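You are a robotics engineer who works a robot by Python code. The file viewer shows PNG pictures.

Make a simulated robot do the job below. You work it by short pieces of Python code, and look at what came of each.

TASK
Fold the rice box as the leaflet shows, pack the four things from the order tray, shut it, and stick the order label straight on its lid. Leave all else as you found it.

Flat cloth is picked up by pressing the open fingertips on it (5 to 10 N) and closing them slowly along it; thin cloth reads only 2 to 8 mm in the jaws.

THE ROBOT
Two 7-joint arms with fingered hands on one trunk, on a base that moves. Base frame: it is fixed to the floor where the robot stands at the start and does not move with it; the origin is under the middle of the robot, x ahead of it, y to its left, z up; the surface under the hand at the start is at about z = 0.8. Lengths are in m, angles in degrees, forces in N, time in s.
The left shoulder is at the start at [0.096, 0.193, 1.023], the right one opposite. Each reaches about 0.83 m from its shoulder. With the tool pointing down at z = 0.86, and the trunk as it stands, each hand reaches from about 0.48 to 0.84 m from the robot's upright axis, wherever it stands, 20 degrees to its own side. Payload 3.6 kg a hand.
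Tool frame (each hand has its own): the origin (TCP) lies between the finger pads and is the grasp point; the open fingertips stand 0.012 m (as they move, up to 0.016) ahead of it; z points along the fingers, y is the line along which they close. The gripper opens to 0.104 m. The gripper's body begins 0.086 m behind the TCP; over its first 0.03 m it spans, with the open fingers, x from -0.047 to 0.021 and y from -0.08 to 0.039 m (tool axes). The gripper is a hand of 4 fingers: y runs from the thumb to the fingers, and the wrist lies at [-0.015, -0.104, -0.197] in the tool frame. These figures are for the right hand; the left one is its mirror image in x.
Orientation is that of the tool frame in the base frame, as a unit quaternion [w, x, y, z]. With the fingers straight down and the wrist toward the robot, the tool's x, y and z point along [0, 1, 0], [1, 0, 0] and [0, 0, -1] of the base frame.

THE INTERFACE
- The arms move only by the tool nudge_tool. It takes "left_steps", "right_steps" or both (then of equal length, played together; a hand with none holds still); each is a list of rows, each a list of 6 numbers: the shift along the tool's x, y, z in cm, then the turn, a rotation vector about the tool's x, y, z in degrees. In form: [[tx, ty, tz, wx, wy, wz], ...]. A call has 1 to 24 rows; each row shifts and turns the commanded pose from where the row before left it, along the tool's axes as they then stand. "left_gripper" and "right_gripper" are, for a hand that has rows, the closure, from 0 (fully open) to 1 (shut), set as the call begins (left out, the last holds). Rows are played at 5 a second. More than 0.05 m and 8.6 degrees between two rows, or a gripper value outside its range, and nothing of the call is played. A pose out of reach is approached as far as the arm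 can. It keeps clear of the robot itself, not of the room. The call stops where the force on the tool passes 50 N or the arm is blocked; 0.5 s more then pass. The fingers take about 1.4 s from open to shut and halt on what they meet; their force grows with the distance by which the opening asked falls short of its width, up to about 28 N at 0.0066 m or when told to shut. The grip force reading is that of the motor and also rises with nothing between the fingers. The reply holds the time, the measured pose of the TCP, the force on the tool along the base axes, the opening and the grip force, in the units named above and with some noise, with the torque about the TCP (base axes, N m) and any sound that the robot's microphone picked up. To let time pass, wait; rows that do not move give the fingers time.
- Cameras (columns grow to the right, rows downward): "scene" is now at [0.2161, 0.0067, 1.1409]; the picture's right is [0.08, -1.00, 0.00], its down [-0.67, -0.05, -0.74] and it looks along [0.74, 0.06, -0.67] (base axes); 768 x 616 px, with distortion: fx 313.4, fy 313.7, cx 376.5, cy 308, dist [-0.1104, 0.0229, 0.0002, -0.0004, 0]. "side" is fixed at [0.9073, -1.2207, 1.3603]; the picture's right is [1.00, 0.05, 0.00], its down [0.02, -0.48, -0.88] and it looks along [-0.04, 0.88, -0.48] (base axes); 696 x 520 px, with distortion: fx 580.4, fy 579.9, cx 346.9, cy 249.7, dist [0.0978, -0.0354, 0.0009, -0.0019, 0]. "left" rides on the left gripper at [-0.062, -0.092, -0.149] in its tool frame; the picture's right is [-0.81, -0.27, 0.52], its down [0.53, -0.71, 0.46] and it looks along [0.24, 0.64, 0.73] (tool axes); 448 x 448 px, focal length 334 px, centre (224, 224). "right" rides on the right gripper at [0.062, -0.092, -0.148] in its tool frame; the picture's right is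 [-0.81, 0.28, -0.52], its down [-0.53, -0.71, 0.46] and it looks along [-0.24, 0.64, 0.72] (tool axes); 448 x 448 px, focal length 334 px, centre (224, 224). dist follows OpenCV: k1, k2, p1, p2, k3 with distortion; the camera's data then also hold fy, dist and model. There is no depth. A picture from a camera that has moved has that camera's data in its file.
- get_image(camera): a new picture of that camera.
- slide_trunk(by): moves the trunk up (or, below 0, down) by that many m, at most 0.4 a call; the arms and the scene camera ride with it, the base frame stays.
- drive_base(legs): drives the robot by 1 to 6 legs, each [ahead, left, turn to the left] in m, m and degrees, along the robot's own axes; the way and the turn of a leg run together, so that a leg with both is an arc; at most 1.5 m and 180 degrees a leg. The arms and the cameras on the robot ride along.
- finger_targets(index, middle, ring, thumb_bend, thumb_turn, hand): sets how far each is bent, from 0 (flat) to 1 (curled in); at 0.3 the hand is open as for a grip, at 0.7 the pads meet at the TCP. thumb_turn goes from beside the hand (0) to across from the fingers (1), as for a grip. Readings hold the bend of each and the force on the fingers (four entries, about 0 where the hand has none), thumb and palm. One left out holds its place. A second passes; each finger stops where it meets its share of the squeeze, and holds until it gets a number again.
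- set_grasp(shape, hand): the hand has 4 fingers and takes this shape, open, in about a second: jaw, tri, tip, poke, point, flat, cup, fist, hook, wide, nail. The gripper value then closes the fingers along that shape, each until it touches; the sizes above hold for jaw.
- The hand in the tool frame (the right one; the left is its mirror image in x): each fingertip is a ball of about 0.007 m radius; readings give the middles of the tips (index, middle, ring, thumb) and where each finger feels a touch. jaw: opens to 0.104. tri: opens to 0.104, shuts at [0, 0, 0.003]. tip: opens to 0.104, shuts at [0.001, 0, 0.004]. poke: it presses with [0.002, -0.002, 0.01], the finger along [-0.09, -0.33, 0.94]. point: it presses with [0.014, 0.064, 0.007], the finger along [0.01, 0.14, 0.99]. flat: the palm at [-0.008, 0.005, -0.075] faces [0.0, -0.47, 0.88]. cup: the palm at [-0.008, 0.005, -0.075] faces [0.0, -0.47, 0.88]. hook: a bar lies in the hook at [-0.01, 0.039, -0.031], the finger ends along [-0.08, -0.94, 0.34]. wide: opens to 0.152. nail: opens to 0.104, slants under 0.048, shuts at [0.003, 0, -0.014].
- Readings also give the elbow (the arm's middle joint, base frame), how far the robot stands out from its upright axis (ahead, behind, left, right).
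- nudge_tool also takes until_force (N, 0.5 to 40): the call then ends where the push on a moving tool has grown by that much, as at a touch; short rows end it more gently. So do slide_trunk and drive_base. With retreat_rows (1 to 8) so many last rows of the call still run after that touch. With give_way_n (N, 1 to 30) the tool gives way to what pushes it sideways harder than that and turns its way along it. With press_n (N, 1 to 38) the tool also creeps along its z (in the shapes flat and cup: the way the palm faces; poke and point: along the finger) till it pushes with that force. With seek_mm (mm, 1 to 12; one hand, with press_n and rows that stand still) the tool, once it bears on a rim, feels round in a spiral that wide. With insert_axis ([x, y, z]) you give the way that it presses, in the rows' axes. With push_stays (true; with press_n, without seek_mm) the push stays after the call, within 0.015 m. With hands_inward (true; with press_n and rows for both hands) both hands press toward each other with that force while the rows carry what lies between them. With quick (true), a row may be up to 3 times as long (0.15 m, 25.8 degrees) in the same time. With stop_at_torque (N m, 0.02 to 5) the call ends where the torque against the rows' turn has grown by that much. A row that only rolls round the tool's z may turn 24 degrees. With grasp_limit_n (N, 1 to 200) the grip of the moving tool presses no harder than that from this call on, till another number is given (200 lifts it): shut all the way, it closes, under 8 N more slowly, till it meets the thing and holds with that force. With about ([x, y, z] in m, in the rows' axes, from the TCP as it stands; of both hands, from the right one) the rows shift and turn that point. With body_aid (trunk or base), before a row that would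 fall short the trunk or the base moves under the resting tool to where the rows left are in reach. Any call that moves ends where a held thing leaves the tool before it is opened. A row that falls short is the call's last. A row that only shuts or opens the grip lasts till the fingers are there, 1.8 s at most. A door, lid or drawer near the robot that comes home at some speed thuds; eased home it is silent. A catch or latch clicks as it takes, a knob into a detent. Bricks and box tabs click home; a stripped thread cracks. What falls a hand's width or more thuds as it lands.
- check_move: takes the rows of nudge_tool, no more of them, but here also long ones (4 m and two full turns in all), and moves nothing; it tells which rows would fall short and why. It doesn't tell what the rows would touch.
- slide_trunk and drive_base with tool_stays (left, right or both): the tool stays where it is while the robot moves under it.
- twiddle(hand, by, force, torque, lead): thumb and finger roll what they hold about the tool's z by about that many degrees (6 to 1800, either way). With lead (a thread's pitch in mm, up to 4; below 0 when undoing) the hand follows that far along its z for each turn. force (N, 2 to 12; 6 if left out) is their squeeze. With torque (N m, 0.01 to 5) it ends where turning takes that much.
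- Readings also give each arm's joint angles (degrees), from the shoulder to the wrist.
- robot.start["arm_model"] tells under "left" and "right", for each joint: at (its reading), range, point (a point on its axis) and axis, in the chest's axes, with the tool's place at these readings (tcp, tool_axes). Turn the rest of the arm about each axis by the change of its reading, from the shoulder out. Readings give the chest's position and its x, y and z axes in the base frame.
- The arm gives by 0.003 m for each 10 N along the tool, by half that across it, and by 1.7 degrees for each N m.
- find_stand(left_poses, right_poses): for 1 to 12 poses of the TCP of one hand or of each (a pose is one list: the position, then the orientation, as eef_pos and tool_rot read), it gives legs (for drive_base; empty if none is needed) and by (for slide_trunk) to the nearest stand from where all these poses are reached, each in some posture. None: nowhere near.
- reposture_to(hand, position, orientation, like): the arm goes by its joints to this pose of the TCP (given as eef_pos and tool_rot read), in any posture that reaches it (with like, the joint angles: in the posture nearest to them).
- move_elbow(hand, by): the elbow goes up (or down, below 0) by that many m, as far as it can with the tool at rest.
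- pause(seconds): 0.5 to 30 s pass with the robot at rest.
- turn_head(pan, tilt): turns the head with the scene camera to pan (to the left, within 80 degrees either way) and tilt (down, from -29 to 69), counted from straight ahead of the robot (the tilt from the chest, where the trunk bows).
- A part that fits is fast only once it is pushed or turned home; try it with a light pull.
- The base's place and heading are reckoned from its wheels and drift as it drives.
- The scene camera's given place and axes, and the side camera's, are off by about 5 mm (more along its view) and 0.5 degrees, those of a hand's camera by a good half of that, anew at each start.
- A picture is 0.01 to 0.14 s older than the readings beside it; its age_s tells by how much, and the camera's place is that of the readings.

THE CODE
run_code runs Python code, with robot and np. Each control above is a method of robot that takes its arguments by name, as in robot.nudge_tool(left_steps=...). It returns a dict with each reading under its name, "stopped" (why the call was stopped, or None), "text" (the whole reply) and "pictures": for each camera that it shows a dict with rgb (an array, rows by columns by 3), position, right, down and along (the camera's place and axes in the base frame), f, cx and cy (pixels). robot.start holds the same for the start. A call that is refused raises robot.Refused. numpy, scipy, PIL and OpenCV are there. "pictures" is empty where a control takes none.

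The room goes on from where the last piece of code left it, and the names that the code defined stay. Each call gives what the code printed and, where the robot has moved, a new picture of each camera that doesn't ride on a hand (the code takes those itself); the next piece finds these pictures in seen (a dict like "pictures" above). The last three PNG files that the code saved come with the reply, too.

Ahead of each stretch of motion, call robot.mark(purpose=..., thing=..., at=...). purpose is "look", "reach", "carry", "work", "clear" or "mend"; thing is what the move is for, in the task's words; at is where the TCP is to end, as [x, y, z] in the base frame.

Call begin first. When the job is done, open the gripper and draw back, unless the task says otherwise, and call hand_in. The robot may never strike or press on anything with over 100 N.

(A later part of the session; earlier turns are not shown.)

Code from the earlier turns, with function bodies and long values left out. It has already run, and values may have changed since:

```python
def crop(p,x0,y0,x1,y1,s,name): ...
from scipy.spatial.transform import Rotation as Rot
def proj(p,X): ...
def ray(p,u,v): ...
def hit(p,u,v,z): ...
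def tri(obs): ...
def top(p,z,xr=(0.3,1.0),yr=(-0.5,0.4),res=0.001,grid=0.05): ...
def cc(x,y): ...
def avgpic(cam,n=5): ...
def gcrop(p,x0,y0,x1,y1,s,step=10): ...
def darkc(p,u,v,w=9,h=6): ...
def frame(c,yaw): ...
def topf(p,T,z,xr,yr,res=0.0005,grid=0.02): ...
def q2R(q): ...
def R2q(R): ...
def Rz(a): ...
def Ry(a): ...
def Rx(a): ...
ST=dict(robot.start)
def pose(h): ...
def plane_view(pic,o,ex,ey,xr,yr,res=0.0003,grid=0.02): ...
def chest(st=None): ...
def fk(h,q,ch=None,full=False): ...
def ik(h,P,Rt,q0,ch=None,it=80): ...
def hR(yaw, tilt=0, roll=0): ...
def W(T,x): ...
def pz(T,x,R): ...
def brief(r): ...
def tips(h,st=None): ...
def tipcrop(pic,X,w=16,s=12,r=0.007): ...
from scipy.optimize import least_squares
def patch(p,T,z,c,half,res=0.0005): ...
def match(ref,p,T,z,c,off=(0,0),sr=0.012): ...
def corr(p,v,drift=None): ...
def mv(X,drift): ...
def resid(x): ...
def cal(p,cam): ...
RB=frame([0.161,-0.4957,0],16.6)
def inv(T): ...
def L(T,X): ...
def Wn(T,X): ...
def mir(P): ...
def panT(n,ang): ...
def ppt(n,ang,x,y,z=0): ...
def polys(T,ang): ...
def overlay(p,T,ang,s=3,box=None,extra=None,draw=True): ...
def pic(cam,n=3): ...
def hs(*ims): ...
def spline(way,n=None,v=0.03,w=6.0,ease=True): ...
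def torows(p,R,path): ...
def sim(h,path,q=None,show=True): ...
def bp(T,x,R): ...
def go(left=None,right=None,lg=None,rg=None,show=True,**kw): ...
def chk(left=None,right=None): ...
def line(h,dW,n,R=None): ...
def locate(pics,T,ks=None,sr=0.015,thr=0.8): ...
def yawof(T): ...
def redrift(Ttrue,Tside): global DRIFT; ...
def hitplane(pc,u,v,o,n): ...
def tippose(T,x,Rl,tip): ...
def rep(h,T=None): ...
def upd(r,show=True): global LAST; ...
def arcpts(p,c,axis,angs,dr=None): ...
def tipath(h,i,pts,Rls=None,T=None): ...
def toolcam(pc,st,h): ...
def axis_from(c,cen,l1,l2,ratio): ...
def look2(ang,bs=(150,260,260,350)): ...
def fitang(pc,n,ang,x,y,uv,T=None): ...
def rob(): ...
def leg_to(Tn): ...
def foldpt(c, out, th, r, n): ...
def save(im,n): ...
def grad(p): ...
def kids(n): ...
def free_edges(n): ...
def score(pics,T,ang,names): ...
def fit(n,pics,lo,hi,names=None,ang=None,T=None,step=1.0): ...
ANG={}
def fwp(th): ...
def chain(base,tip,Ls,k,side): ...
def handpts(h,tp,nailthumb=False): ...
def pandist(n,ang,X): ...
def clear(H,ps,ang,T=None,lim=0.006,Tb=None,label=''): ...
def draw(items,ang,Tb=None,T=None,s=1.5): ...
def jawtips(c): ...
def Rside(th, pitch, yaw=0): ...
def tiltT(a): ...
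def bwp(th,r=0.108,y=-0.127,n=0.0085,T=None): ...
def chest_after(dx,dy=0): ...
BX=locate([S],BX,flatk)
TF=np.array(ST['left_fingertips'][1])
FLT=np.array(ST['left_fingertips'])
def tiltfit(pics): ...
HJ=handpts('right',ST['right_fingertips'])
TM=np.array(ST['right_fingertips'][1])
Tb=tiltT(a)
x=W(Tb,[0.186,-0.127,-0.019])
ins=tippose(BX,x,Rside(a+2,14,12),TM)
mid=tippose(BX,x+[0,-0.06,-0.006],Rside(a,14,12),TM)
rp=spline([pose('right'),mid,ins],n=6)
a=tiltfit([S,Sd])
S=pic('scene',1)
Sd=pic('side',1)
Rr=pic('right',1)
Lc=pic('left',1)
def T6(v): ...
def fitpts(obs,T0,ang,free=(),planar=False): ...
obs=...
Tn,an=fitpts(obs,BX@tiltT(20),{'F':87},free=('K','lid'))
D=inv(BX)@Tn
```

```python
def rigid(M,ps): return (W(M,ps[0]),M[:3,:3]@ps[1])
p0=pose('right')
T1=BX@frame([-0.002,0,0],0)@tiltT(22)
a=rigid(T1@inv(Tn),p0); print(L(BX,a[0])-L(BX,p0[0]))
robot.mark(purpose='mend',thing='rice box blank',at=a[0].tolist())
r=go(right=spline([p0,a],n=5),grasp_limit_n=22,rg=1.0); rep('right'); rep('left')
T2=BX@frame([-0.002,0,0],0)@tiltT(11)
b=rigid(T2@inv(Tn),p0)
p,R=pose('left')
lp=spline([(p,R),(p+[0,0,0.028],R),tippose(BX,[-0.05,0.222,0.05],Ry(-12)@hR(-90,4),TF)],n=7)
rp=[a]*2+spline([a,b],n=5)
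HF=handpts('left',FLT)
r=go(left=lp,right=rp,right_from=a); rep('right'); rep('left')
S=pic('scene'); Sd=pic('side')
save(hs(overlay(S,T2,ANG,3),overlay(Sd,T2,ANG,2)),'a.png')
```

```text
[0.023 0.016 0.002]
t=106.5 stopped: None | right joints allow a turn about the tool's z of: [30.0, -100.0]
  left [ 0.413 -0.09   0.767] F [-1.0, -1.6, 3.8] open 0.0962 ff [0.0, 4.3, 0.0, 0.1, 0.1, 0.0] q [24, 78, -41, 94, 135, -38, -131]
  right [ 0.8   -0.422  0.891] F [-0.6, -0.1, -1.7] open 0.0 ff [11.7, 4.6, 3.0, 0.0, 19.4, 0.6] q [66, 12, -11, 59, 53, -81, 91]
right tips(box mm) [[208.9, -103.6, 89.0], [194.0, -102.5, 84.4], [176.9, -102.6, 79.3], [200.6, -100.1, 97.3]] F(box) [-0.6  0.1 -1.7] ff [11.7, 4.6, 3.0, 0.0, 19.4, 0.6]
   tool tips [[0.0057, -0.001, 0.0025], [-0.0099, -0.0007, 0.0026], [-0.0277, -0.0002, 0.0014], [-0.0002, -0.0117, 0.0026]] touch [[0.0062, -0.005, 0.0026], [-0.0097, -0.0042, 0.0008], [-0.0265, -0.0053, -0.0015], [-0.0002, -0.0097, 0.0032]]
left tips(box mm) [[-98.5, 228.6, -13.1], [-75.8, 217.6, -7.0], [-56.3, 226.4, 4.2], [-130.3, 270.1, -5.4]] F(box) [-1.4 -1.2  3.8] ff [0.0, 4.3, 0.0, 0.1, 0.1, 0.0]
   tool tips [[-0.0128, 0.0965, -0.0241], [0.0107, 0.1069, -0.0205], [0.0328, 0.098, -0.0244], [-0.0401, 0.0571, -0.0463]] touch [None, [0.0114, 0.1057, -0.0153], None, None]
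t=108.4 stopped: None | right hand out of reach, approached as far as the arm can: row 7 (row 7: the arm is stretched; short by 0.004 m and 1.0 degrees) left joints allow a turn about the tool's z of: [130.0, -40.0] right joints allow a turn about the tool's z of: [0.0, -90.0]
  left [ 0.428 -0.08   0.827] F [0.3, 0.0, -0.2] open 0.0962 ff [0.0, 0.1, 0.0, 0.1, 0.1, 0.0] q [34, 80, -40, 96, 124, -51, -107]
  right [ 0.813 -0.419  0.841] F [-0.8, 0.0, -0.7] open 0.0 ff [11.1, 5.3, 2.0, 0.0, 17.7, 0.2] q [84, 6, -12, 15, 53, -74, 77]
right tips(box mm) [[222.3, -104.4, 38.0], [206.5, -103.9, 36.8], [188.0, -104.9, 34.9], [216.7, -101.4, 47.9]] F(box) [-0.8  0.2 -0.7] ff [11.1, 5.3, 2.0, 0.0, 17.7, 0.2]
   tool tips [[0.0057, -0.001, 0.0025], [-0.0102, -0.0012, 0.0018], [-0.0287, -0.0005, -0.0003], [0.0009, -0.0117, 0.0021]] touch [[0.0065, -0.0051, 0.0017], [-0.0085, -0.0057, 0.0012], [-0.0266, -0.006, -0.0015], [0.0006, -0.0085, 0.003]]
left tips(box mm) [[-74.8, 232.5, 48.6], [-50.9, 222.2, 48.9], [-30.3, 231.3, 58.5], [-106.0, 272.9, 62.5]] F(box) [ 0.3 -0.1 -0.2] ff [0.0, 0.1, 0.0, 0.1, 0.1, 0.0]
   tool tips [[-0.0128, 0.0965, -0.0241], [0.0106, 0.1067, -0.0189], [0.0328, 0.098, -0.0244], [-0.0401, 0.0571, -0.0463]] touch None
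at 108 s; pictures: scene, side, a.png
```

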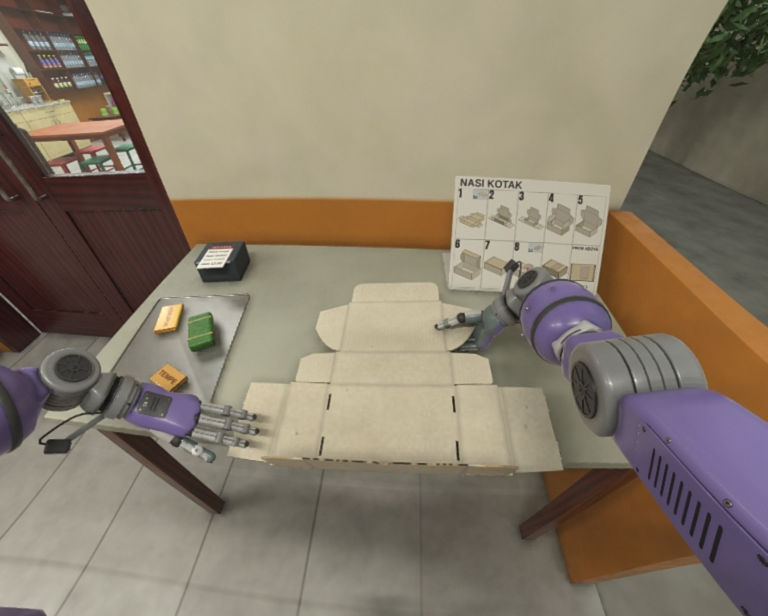

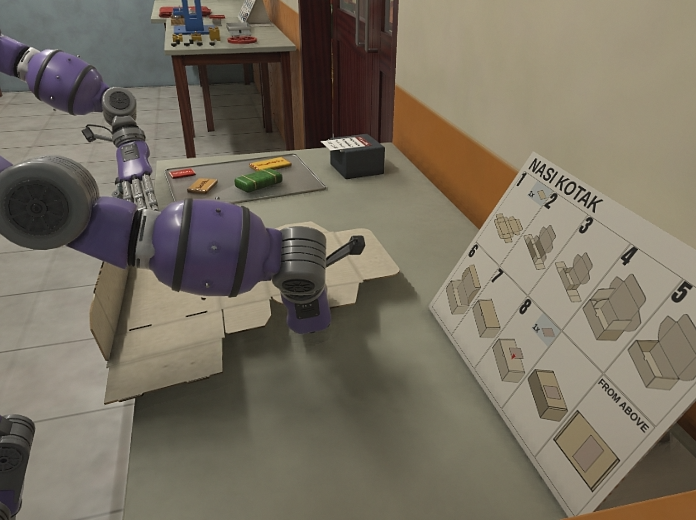

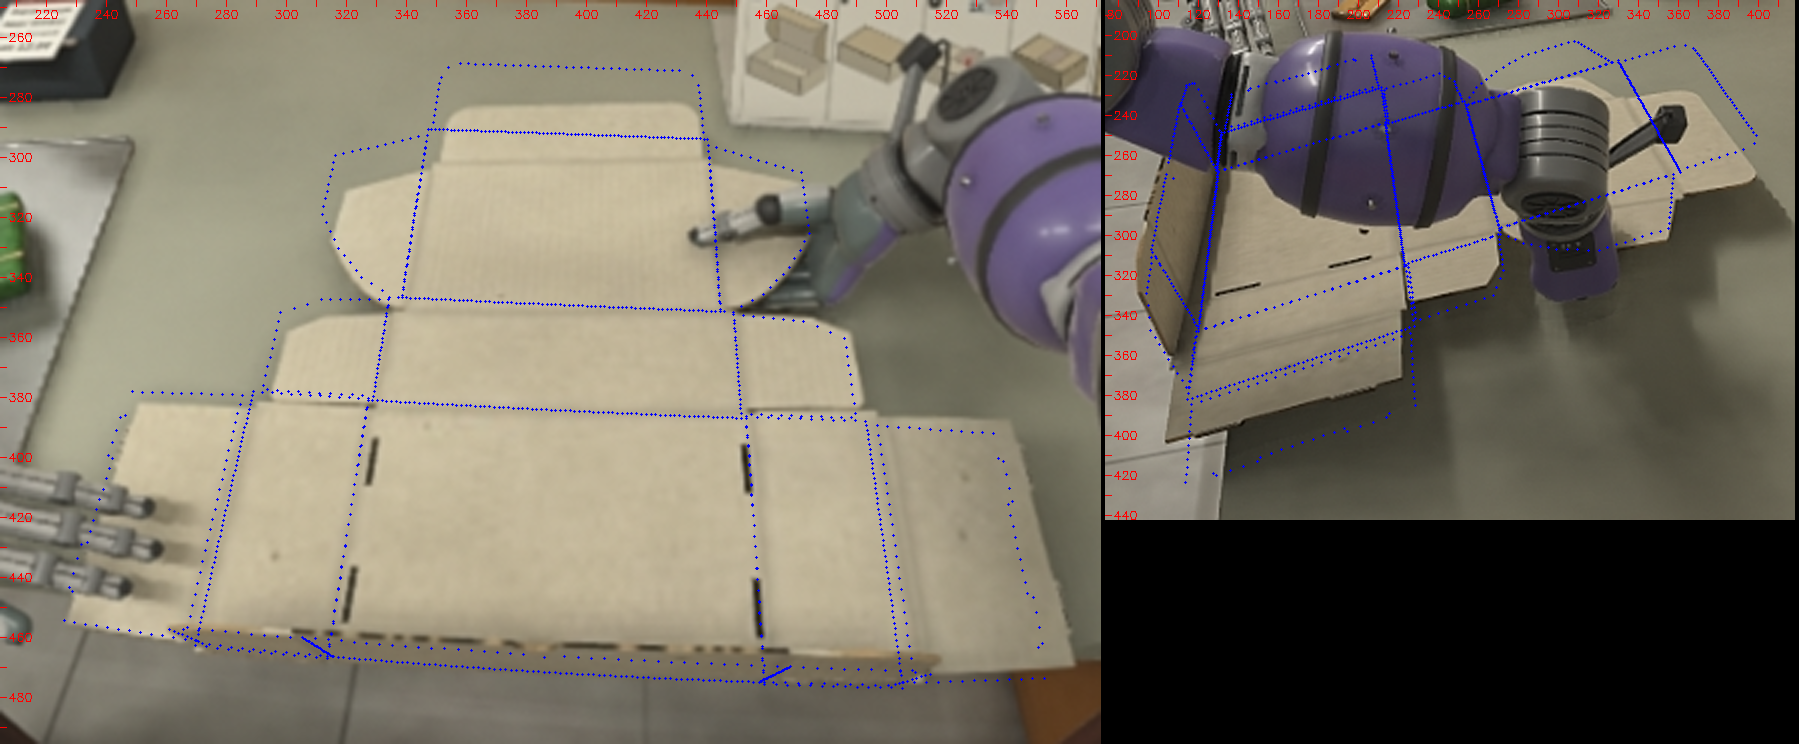

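```python
Rr=pic('right')
def c3(x,y,o=(208,248),s=3): return (o[0]+x/s-0.5,o[1]+y/s-0.5)
from scipy.optimize import minimize
def fitall(pics,T0,ang,free,names,planar=False,it=2):
    nv=3 if planar else 6
    def un(v):
        vv=np.zeros(6)
        if planar: vv[[0,1,5]]=v[:3]
        else: vv[:]=v[:6]
        return T0@T6(vv*[.001,.001,.001,.005,.005,.005]),{**ang,**{n:ang.get(n,0)+v[nv+i] for i,n in enumerate(free)}}
    f=lambda v:-score(pics,*un(v),names)
    v=np.zeros(nv+len(free))
    for k in range(it):
        v=minimize(f,v,method='Nelder-Mead',options=dict(initial_simplex=np.vstack([v,v+np.eye(len(v))*(2.0 if k==0 else -1.0)]),maxfev=250,xatol=0.1,fatol=0.01)).x
    T,a=un(v); print('score %.1f'%-f(v),{n:round(float(a[n]),1) for n in free},'moved',(L(T0,T[:3,3])*1000).round(1),round(yawof(T)-yawof(T0),2)); return T,a
save(hs(gcrop(S,220,270,580,490,3),gcrop(Rr,0,0,448,448,1.6)),'a.png')
```

```text
at 108 s; pictures: a.png
```

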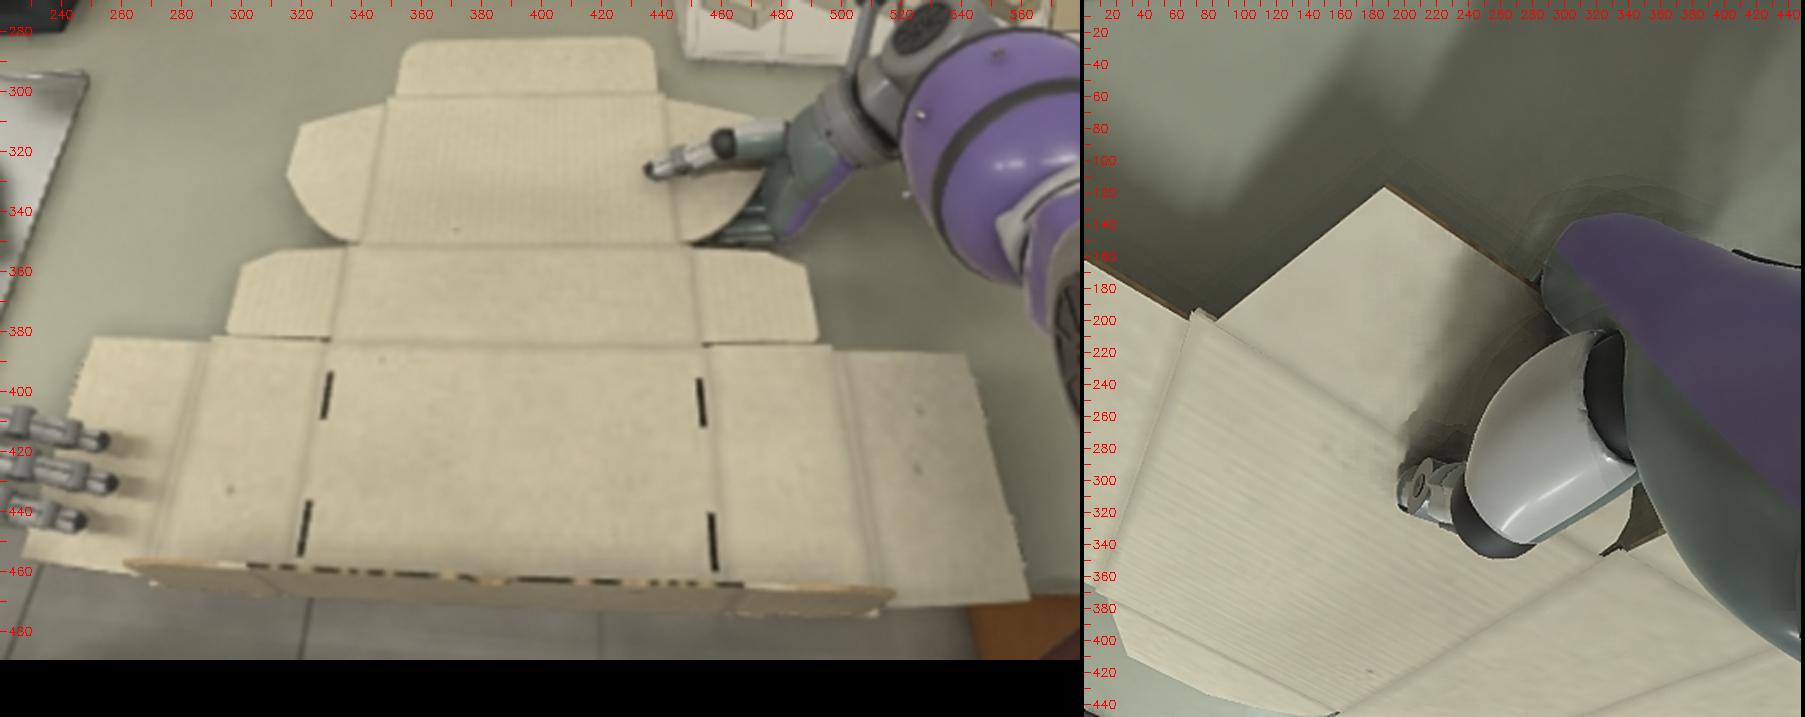

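```python
c=lambda x,y:c3(x,y,(220,270)); d=lambda x,y:((x-1084)/1.6-.5,y/1.6-.5); e=lambda x,y:(72+(x-1105)/2-.25,182+y/2-.25)
obs=[(S,'base',42,116.5,*c(327,396)),(S,'base',-42,116.5,*c(305,528)),(S,'base',42,-116.5,*c(701,403)),(S,'base',-42,-116.5,*c(713,542)),
(S,'IL',74,284,*c(93,337)),(S,'IR',74,-284,*c(966,353)),(S,'IR',-74,-284,*c(1029,599)),(S,'IL',-74,284,*c(21,556)),
(Sd,'IR',-74,-284,104.5,403),(Sd,'IR',74,-284,221.5,371.5),(S,'wL',281,181,*c(302,125)),(S,'lid',311,111,*c(388,96)),(S,'lid',311,-111,*c(665,94)),
(Rr,'wR',281,-181,*d(1385,186)),(Rr,'lid',311,-111,*d(1198,310)),(Rr,'lid',311,111,*d(1096,591)),(Rr,'lid',157,-111,*d(1600,555))]
Tn,an=fitpts(obs,T2,{'F':87},free=('K','lid','wR'))
D=inv(BX)@Tn; print(D[:3,3]*1000,Rot.from_matrix(D[:3,:3]).as_euler('ZYX',degrees=True),an)
Tlid=Tn@panT('lid',an)
print('pinch on lid at',L(Tlid,tips('right'))*1000)
GL=(L(Tlid,pose('right')[0]),Tlid[:3,:3].T@pose('right')[1]); print(GL)
save(hs(overlay(S,Tn,an,3),overlay(Rr,Tn,an,2,(0,0,448,448))),'a.png')
```

```text
res [ 0.2 -1.8 -0.1 -1.4  0.1 -1.2 -0.1 -0.9  1.7 -0.1 -0.4 -0.2  0.3  0.4  1.   0.5 -1.4  0.7  1.7  0.4  0.3 -0.2  1.4  0.9 -0.6  0.8 -0.  -0.   1.   1.6 -0.2
 -0.1 -0.6  0. ]
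[-5.954 -1.289 21.242] [-0.212 -6.451 -4.013] {'F': 87, 'K': np.float64(-5.031865918835413), 'lid': np.float64(0.5005942602140075), 'wR': np.float64(3.5053791346205)}
pinch on lid at [[ 229.904 -101.335   -3.587]
 [ 214.003 -100.993   -4.215]
 [ 195.451 -102.05    -5.58 ]
 [ 224.596  -99.098    6.636]]
(array([ 0.224, -0.104, -0.004]), array([[ 0.996,  0.046,  0.073],
       [-0.062, -0.218,  0.974],
       [ 0.061, -0.975, -0.214]]))
at 108 s; pictures: a.png
```

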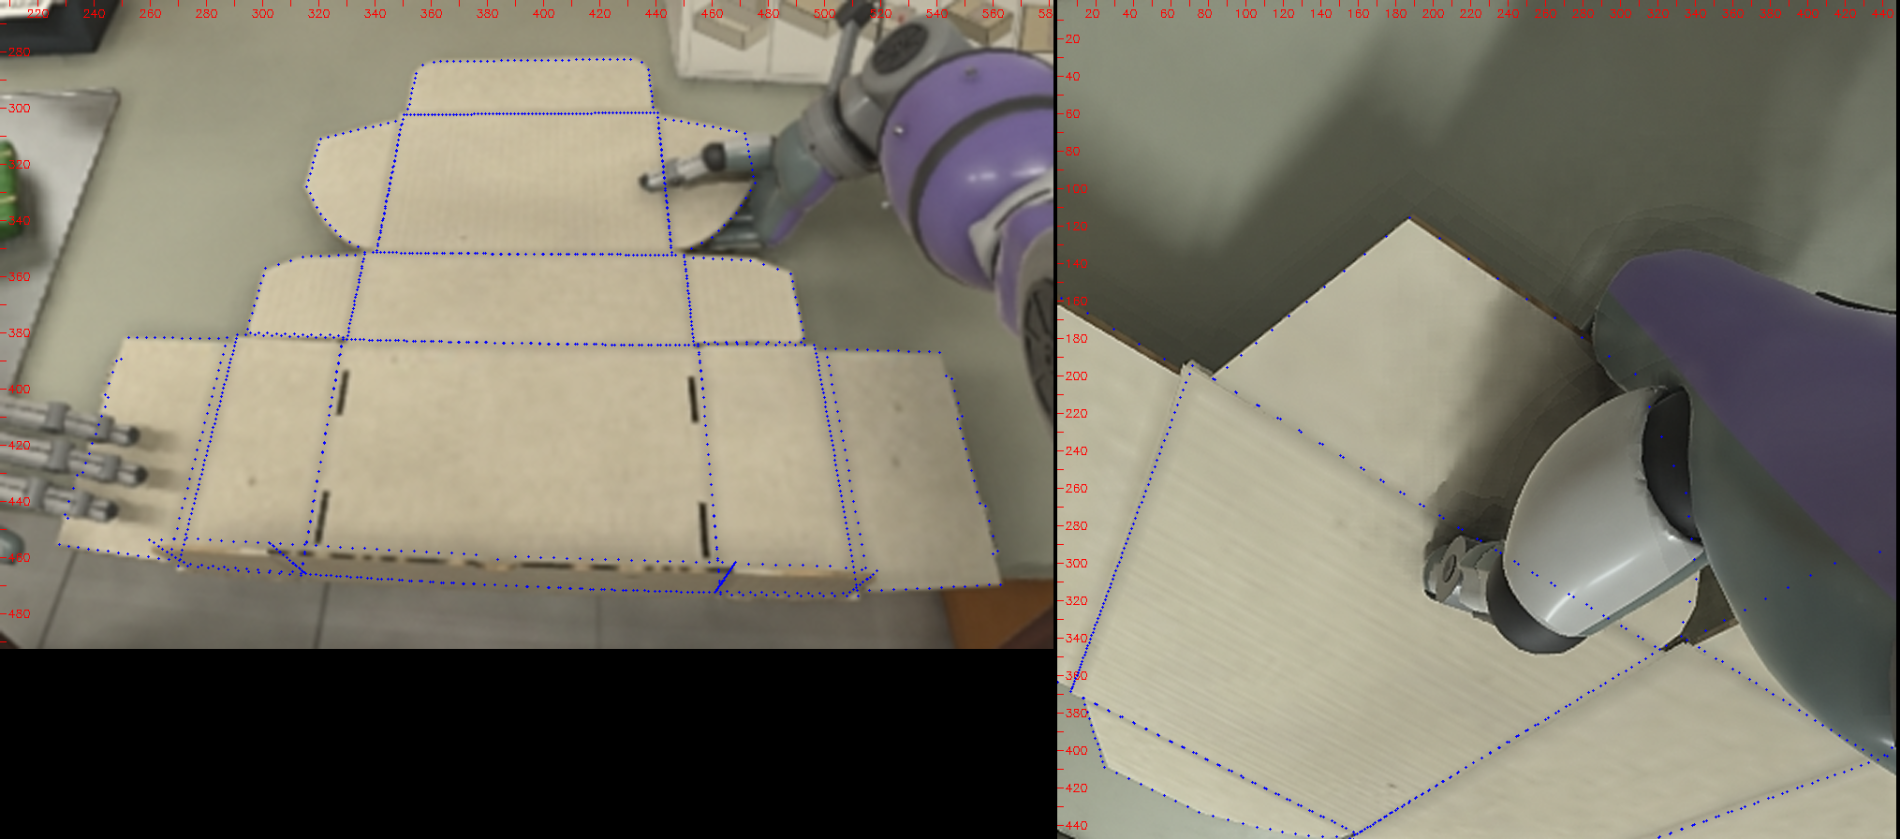

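```python
B6=BX@frame([-0.003,-0.001,0],-0.2)
def lidgrip(K,lid=0,T=None):
    M=(B6 if T is None else T)@panT('lid',{'K':K,'lid':lid}); return (W(M,GL[0]),M[:3,:3]@GL[1])
RH=hR(-90,8)
p,R=pose('left')
lp=spline([(p,R),tippose(B6,[-0.012,0.19,0.05],hR(-90,6),TF),tippose(B6,[-0.006,0.075,0.04],RH,TF),tippose(B6,[-0.006,0.062,0.006],RH,TF)],n=11)
rp=[pose('right')]*5+spline([pose('right'),lidgrip(22,-3)],n=6)
for ps in lp[::2]: clear(HF,ps,ANG,T=B6,Tb=inv(B6)@Tn)
chk(lp,rp)
robot.mark(purpose='work',thing='back wall of the rice box',at=rp[-1][0].tolist())
r=go(left=lp,right=rp); rep('left'); rep('right')
r=go(left=[pose('left')]*5,press_n=20,push_stays=True); rep('left'); rep('right')
S=pic('scene'); Sd=pic('side')
B7,an=fitall([S],B6,{'F':87,'K':22},['K','lid'],['SL','SR','IL','IR','eKL','eKR','wL','wR','tuck'],planar=True)
save(hs(overlay(S,B7,an,3),overlay(Sd,B7,an,2)),'a.png')
```

```text
ringD-base:-9 midD-base:-8 midM-base:-7 idxD-base:-7 ringM-base:-6 midD-table:2 idxM-base:4 idxD-table:6
every row is in reach
left fingertips at the last pose, as now bent (base frame): [[0.526, -0.318, 0.812], [0.551, -0.322, 0.808], [0.569, -0.306, 0.812], [0.487, -0.286, 0.829]]
right fingertips at the last pose, as now bent (base frame): [[0.812, -0.415, 0.854], [0.798, -0.419, 0.848], [0.782, -0.425, 0.842], [0.804, -0.416, 0.863]]
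t=111.1 stopped: None | left joints allow a turn about the tool's z of: [130.0, -40.0] right joints allow a turn about the tool's z of: [20.0, -70.0]
  left [ 0.512 -0.226  0.779] F [0.3, 1.8, 5.0] open 0.0962 ff [0.1, 2.9, 2.0, 0.0, 0.0, 0.0] q [52, 52, -52, 88, 104, -59, -80]
  right [ 0.808 -0.419  0.851] F [-0.1, -1.1, -1.3] open 0.0 ff [12.5, 5.8, 1.1, 0.0, 18.2, 0.4] q [64, 10, -8, 48, 56, -71, 76]
left tips(box mm) [[-30.1, 72.1, 13.1], [-6.1, 60.3, 13.5], [16.0, 69.1, 14.1], [-57.4, 114.3, 29.1]] F(box) [0.8 1.6 5. ] ff [0.1, 2.9, 2.0, 0.0, 0.0, 0.0]
   tool tips [[-0.0128, 0.0965, -0.0241], [0.0112, 0.1082, -0.0227], [0.0333, 0.0996, -0.0247], [-0.0401, 0.0571, -0.0463]] touch [None, [0.0121, 0.1071, -0.0167], [0.0339, 0.0978, -0.02], None]
right tips(box mm) [[217.0, -102.7, 49.6], [201.4, -103.1, 44.3], [184.2, -104.8, 38.5], [209.3, -102.2, 58.1]] F(box) [-0.4 -1.  -1.3] ff [12.5, 5.8, 1.1, 0.0, 18.2, 0.4]
   tool tips [[0.0062, -0.0004, 0.0034], [-0.0102, -0.0012, 0.0018], [-0.0281, -0.0017, -0.0012], [0.0023, -0.011, 0.0013]] touch [[0.006, -0.0033, 0.0028], [-0.0091, -0.0068, 0.0012], [-0.0269, -0.0081, -0.0018], [0.001, -0.0082, 0.0022]]
t=112.6 stopped: None | left joints allow a turn about the tool's z of: [130.0, -40.0]
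  left [ 0.511 -0.224  0.767] F [0.7, -2.3, 12.5] open 0.0 ff [1.5, 7.0, 4.2, 0.0, 0.0, 0.0] q [50, 51, -51, 85, 106, -59, -85]
  right [ 0.807 -0.419  0.85 ] F [-0.6, 0.7, -3.7] open 0.0 ff [11.8, 6.7, 2.9, 0.1, 18.8, 0.5] q [64, 10, -8, 48, 56, -71, 76]
left tips(box mm) [[-29.4, 74.7, 5.1], [-7.5, 61.6, 6.1], [15.6, 72.0, 6.2], [-58.0, 117.9, 18.3]] F(box) [ 0.  -2.4 12.5] ff [1.5, 7.0, 4.2, 0.0, 0.0, 0.0]
   tool tips [[-0.0116, 0.0972, -0.0255], [0.0103, 0.1102, -0.024], [0.0334, 0.0999, -0.0257], [-0.0401, 0.0571, -0.0463]] touch [[-0.011, 0.0959, -0.0203], [0.0106, 0.1088, -0.019], [0.0328, 0.0985, -0.021], None]
right tips(box mm) [[215.5, -103.1, 49.1], [197.9, -101.7, 41.3], [184.4, -103.9, 34.8], [206.4, -101.2, 55.4]] F(box) [-0.4  0.8 -3.7] ff [11.8, 6.7, 2.9, 0.1, 18.8, 0.5]
   tool tips [[0.0059, -0.0017, 0.0026], [-0.0134, -0.0013, 0.0029], [-0.0282, 0.0002, 0.0], [-0.0002, -0.0111, 0.002]] touch [[0.0059, -0.0048, 0.0021], [-0.0116, -0.0053, 0.0024], [-0.0288, -0.0045, -0.0005], [-0.0001, -0.0084, 0.0033]]
score 16.2 {'K': 25.3, 'lid': -3.8} moved [-5.2 -0.5  0. ] 0.42
at 113 s; pictures: scene, side, a.png
```

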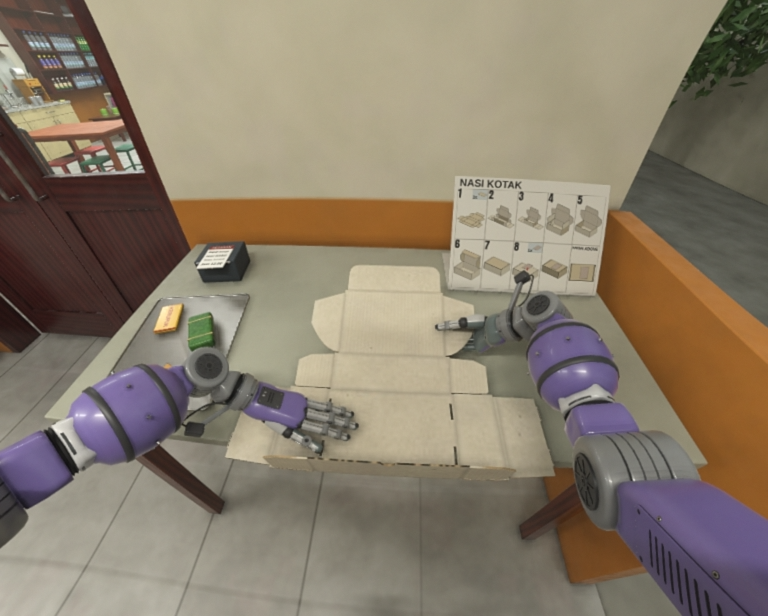

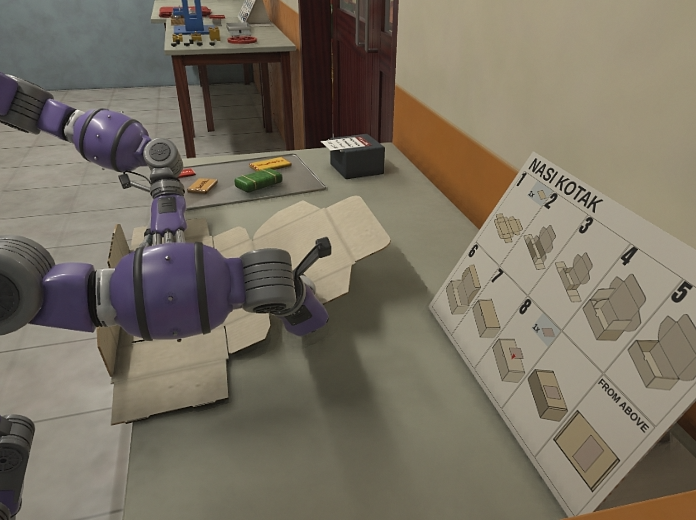

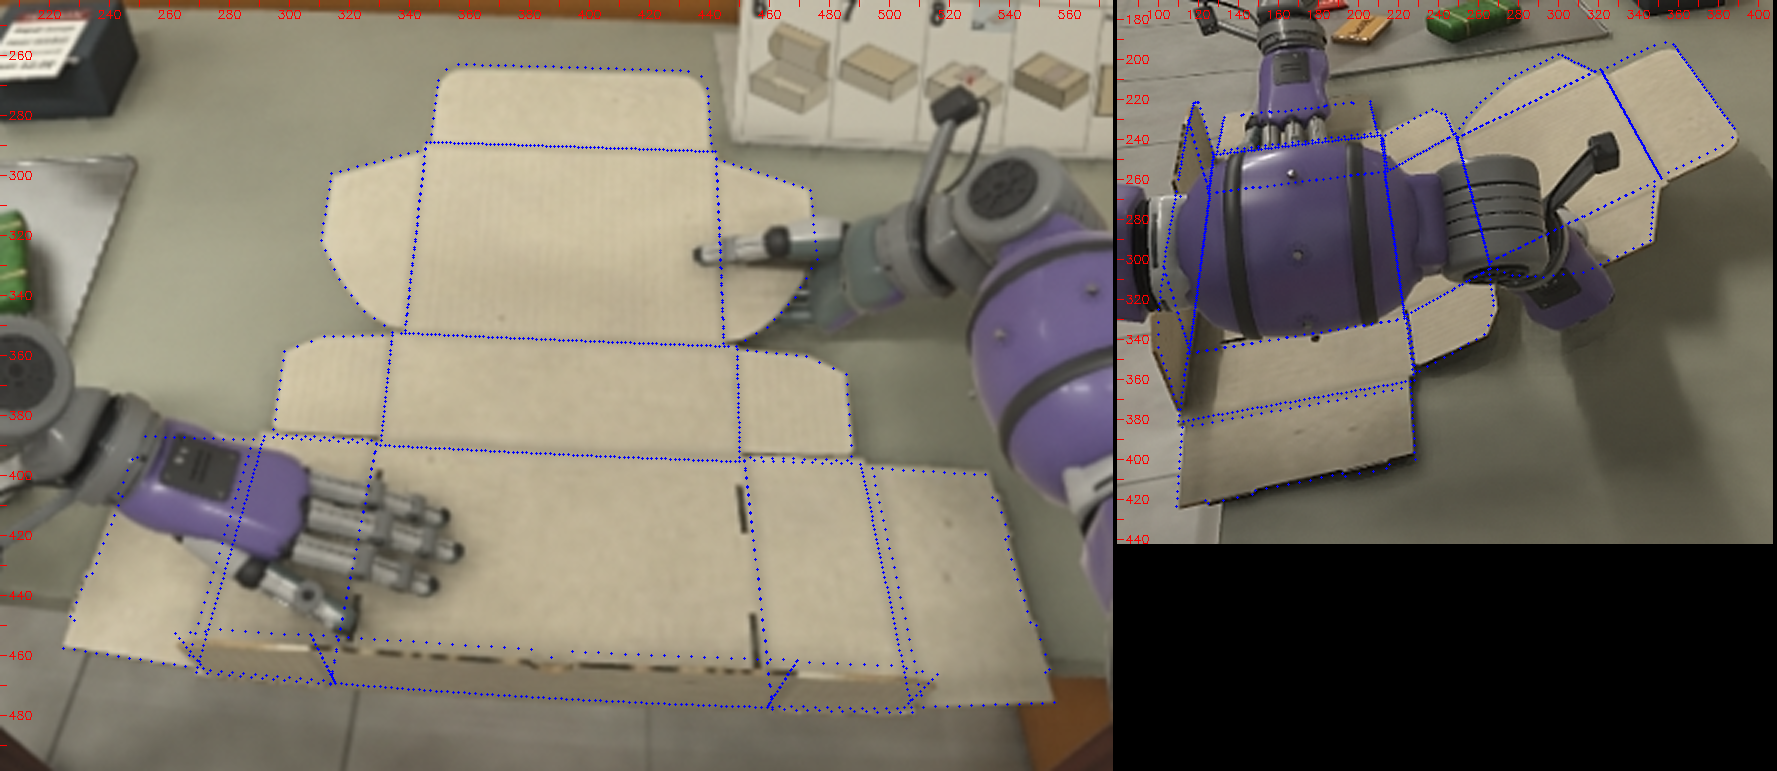

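```python
r=go(left=[pose('left')]*6,press_n=22,push_stays=True,show=False); rep('left')
S=pic('scene'); Sd=pic('side')
BX,an=fitall([S,Sd],B7,an,['K','lid'],['SL','SR','IL','IR','eKL','eKR','wL','wR','tuck'],planar=True); XE=-0.051
JT=jawtips(0.75); HJ=handpts('right',JT); TM=JT[1]
def bwp(th,r=0.108,y=-0.122,n=0.0085,T=None):
    roll=np.interp(th,[0,20,90,138],[3,20,87,120]); pitch=np.interp(th,[0,60,138],[12,10,22])
    return tippose(BX if T is None else T,foldpt([0.079,y,-0.0015],[1,0,0],th,r,n),Rside(roll,pitch,np.interp(th,[0,60,136],[10,5,0])),TM)
for th in [30,60,90,115,138]: clear(HJ,bwp(th),{**ANG,'K':th},label='R%d'%th)
rp=spline([pose('right'),bwp(30,0.115,-0.118)],n=4)+[bwp(t) for t in np.arange(36,91,7)]
sim('right',rp+[bwp(t) for t in np.arange(97,139,7)]); chk(right=rp+[bwp(t) for t in np.arange(97,139,7)])
```

```text
left tips(box mm) [[-28.4, 75.1, 5.1], [-5.5, 63.8, 4.2], [17.1, 74.1, 4.7], [-57.1, 118.5, 17.2]] F(box) [ 1.1 -7.7 20. ] ff [3.0, 11.8, 4.9, 0.0, 0.1, 0.1]
   tool tips [[-0.0116, 0.0972, -0.0255], [0.0113, 0.108, -0.022], [0.0339, 0.098, -0.0243], [-0.0401, 0.0571, -0.0463]] touch [[-0.0125, 0.0961, -0.0209], [0.0114, 0.1076, -0.0182], [0.033, 0.0972, -0.0197], None]
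score 15.4 {'K': 22.6, 'lid': 0.4} moved [1.4 0.8 0. ] 0.05
R30 ringD-wR:-0 midD-wR:-0 idxD-wR:0 idxP-wR:3 midD-lid:5 idxD-lid:6
R60 ringD-wR:-1 midD-wR:-1 idxD-wR:-0 idxP-wR:2 idxD-lid:4 midD-lid:5
R90 ringD-wR:-2 midD-wR:-1 idxD-wR:-0 idxP-wR:2 idxD-lid:2 midD-lid:5 palm-wR:5
R115 ringD-wR:-4 midD-wR:-2 idxD-wR:1 idxD-lid:3 midD-lid:4
R138 ringD-wR:-5 midD-wR:-3 idxD-wR:2 idxD-lid:3 midD-lid:4
right worst 0.0 max step 15 end [ 16.  18.   5.  98. 105. -60. -29.]
every row is in reach
right fingertips at the last pose, as now bent (base frame): [[0.592, -0.499, 0.897], [0.603, -0.502, 0.881], [0.611, -0.506, 0.871], [0.586, -0.505, 0.888]]
at 114 s; pictures: scene, side
```

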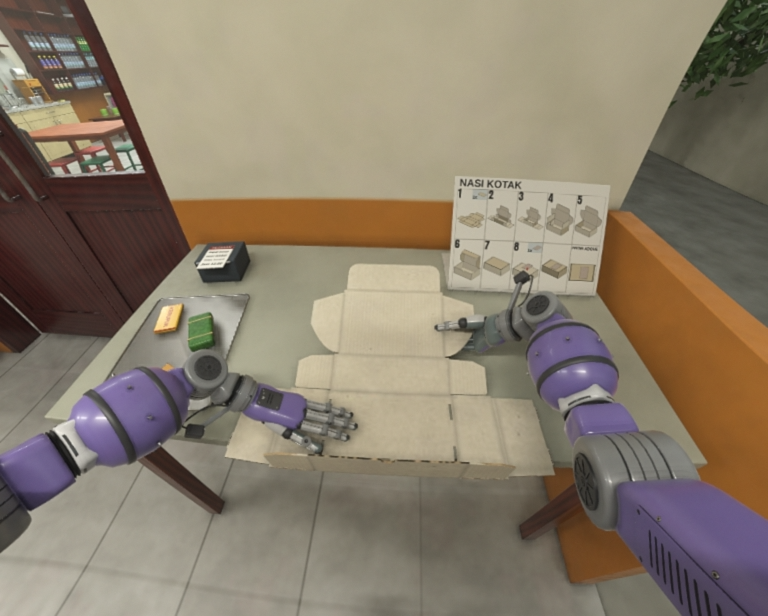

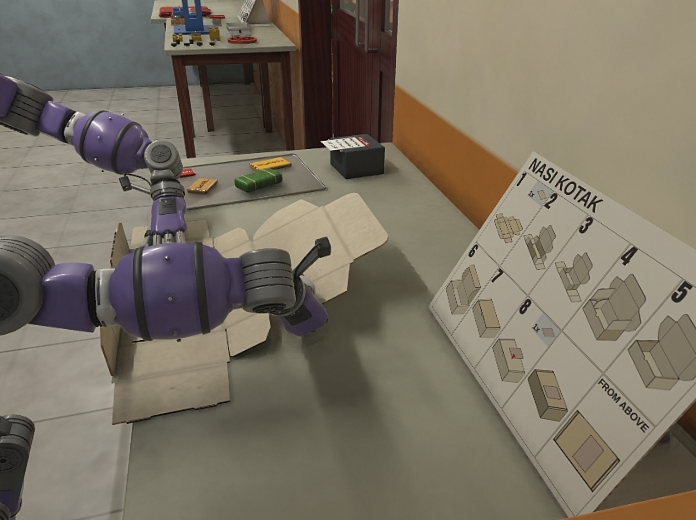

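```python
robot.mark(purpose='work',thing='back wall of the rice box',at=bwp(136)[0].tolist())
p,R=pose('right')
rp=[(p+[0,0,0.002],R),(p+[0,0,0.005],R)]+spline([(p+[0,0,0.005],R),bwp(30,0.115,-0.118)],n=4)+[bwp(t) for t in np.arange(36,93,7)]
r=go(right=rp,rg=0.75,grasp_limit_n=200); rep('left'); rep('right')
S=pic('scene'); Sd=pic('side')
B7,an=fitall([S,Sd],BX,{'F':87,'K':88,'lid':3},['K','lid'],['SL','SR','IL','IR','eKL','eKR','wL','wR','tuck'],planar=True)
save(hs(overlay(S,B7,an,3),overlay(Sd,B7,an,2)),'a.png')
```

```text
t=117.8 stopped: None | right joints allow a turn about the tool's z of: [180.0, -110.0]
  left [ 0.511 -0.224  0.764] F [-0.9, -5.2, 21.9] open 0.0003 ff [2.5, 16.7, 2.7, 0.1, 0.0, 0.0] q [50, 50, -50, 83, 108, -60, -88]
  right [ 0.666 -0.479  0.927] F [2.3, 1.5, 0.9] open 0.0249 ff [0.7, 1.1, 0.3, 0.0, 0.0, 0.0] q [25, 18, 2, 101, 82, -55, 19]
left tips(box mm) [[-23.2, 77.3, 4.2], [-2.2, 66.7, 3.0], [20.5, 76.9, 4.0], [-52.2, 121.2, 16.8]] F(box) [-2.4 -4.7 21.9] ff [2.5, 16.7, 2.7, 0.1, 0.0, 0.0]
   tool tips [[-0.0108, 0.0969, -0.0243], [0.0103, 0.1067, -0.0205], [0.0329, 0.0965, -0.0233], [-0.0401, 0.0571, -0.0463]] touch [[-0.0107, 0.0955, -0.0193], [0.0102, 0.106, -0.0172], [0.0331, 0.0955, -0.0183], None]
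right tips(box mm) [[86.7, -117.8, 127.3], [85.0, -121.7, 111.6], [83.8, -131.1, 96.7], [44.4, -118.0, 124.2]] F(box) [2.6 0.8 0.9] ff [0.7, 1.1, 0.3, 0.0, 0.0, 0.0]
   tool tips [[0.0056, 0.0214, 0.0042], [-0.0107, 0.0203, 0.0043], [-0.0275, 0.0201, -0.0011], [0.0007, -0.0207, 0.0025]] touch [[0.006, 0.0157, 0.0045], [-0.0102, 0.0141, 0.0036], [-0.0267, 0.0139, 0.0013], None]
score 7.9 {'K': 85.9, 'lid': 8.9} moved [5.1 1.  0. ] 0.21
at 118 s; pictures: scene, side, a.png
```

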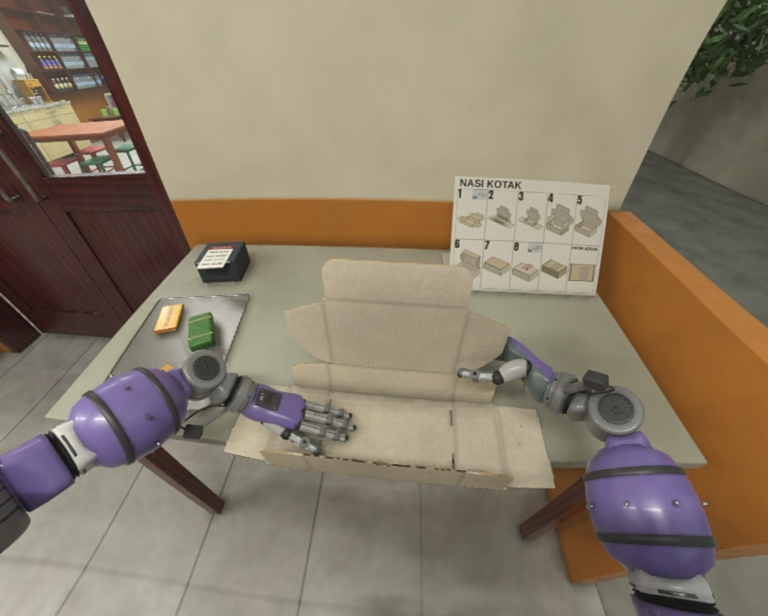

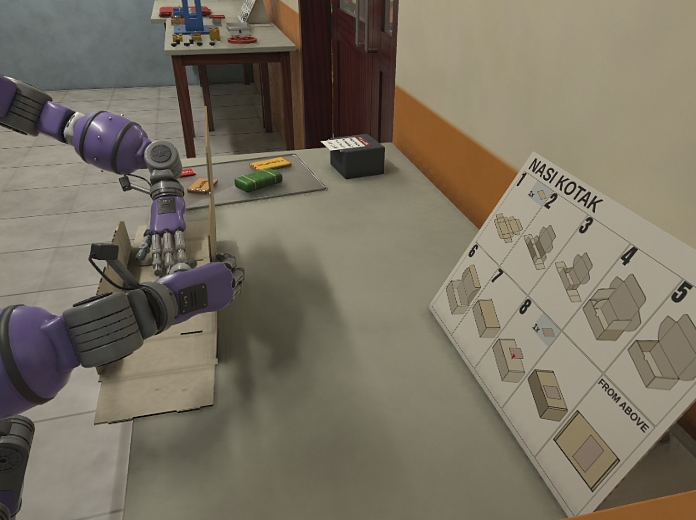

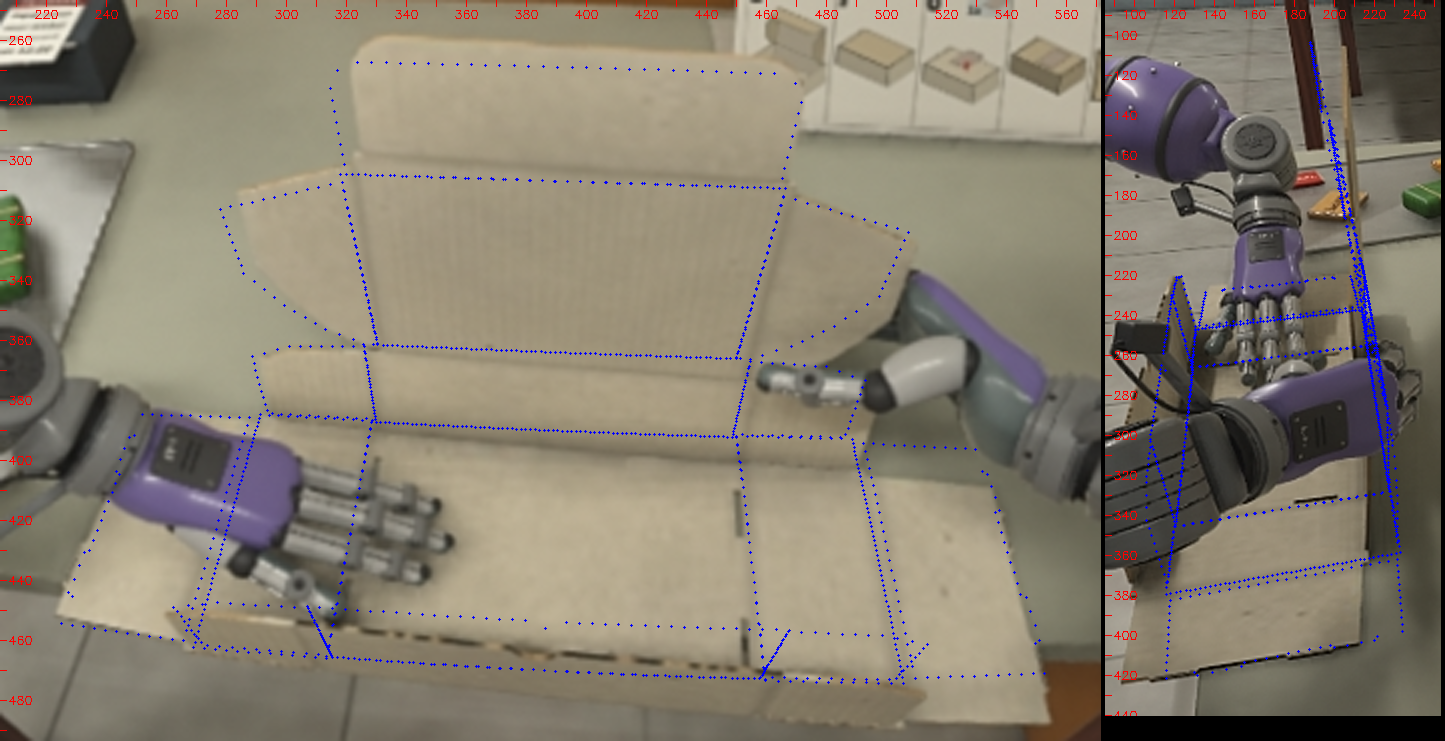

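```python
c=lambda x,y:c3(x,y,(204,246))
obs=[(S,'base',42,-116.5,*c(738,513)),(S,'IR',74,-284,*c(994,486)),(S,'IR',-74,-284,*c(1049,722)),(S,'IL',-74,284,*c(57,612)),
(Sd,'IR',-74,-284,93.5,422.5),(Sd,'IR',74,-284,213,404),(S,'wL',281,181,*c(240,192)),(S,'lid',311,111,*c(355,155)),(S,'wR',281,-181,*c(916,240)),(S,'K',157,111,*c(372,343))]
Tn,an=fitpts(obs,BX,{'F':87,'K':80},free=('K','lid'),planar=True)
B7,an=fitall([S,Sd],Tn,an,['K','lid','F'],['SL','SR','IL','IR','eKL','eKR','wL','wR','tuck','F','eFL','eFR'],planar=True)
print(L(BX,B7[:3,3])*1000,yawof(B7)-yawof(BX),L(RB,B7[:3,3]),yawof(B7)-16.6)
save(hs(overlay(S,B7,an,3),overlay(Sd,B7,an,2)),'a.png')
rep('left',B7); rep('right',B7)
```

```text
res [-0.3  0.1 -1.   0.7 -0.3  1.1  0.4  0.6  0.2 -1.   0.8 -1.4 -0.9 -0.9 -0.1  0.2  0.2  0.1  4.3  1.4]
score 12.4 {'K': 84.3, 'lid': 2.9, 'F': 87.4} moved [-2.4 -2.9  0. ] 0.06
[-7.343  1.374  0.   ] -3.1825346746791503 [ 0.416 -0.005  0.804] -2.970767641161249
left tips(box mm) [[-20.0, 75.0, 4.2], [1.5, 65.5, 3.0], [23.6, 77.0, 4.0], [-51.4, 117.2, 16.8]] F(box) [-2.1 -4.8 21.9] ff [2.5, 16.7, 2.7, 0.1, 0.0, 0.0]
   tool tips [[-0.0108, 0.0969, -0.0243], [0.0103, 0.1067, -0.0205], [0.0329, 0.0965, -0.0233], [-0.0401, 0.0571, -0.0463]] touch [[-0.0107, 0.0955, -0.0193], [0.0102, 0.106, -0.0172], [0.0331, 0.0955, -0.0183], None]
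right tips(box mm) [[100.6, -113.7, 127.3], [99.0, -117.8, 111.6], [98.3, -127.2, 96.7], [58.3, -116.3, 124.2]] F(box) [2.6 0.9 0.9] ff [0.7, 1.1, 0.3, 0.0, 0.0, 0.0]
   tool tips [[0.0056, 0.0214, 0.0042], [-0.0107, 0.0203, 0.0043], [-0.0275, 0.0201, -0.0011], [0.0007, -0.0207, 0.0025]] touch [[0.006, 0.0157, 0.0045], [-0.0102, 0.0141, 0.0036], [-0.0267, 0.0139, 0.0013], None]
at 118 s; pictures: a.png
```

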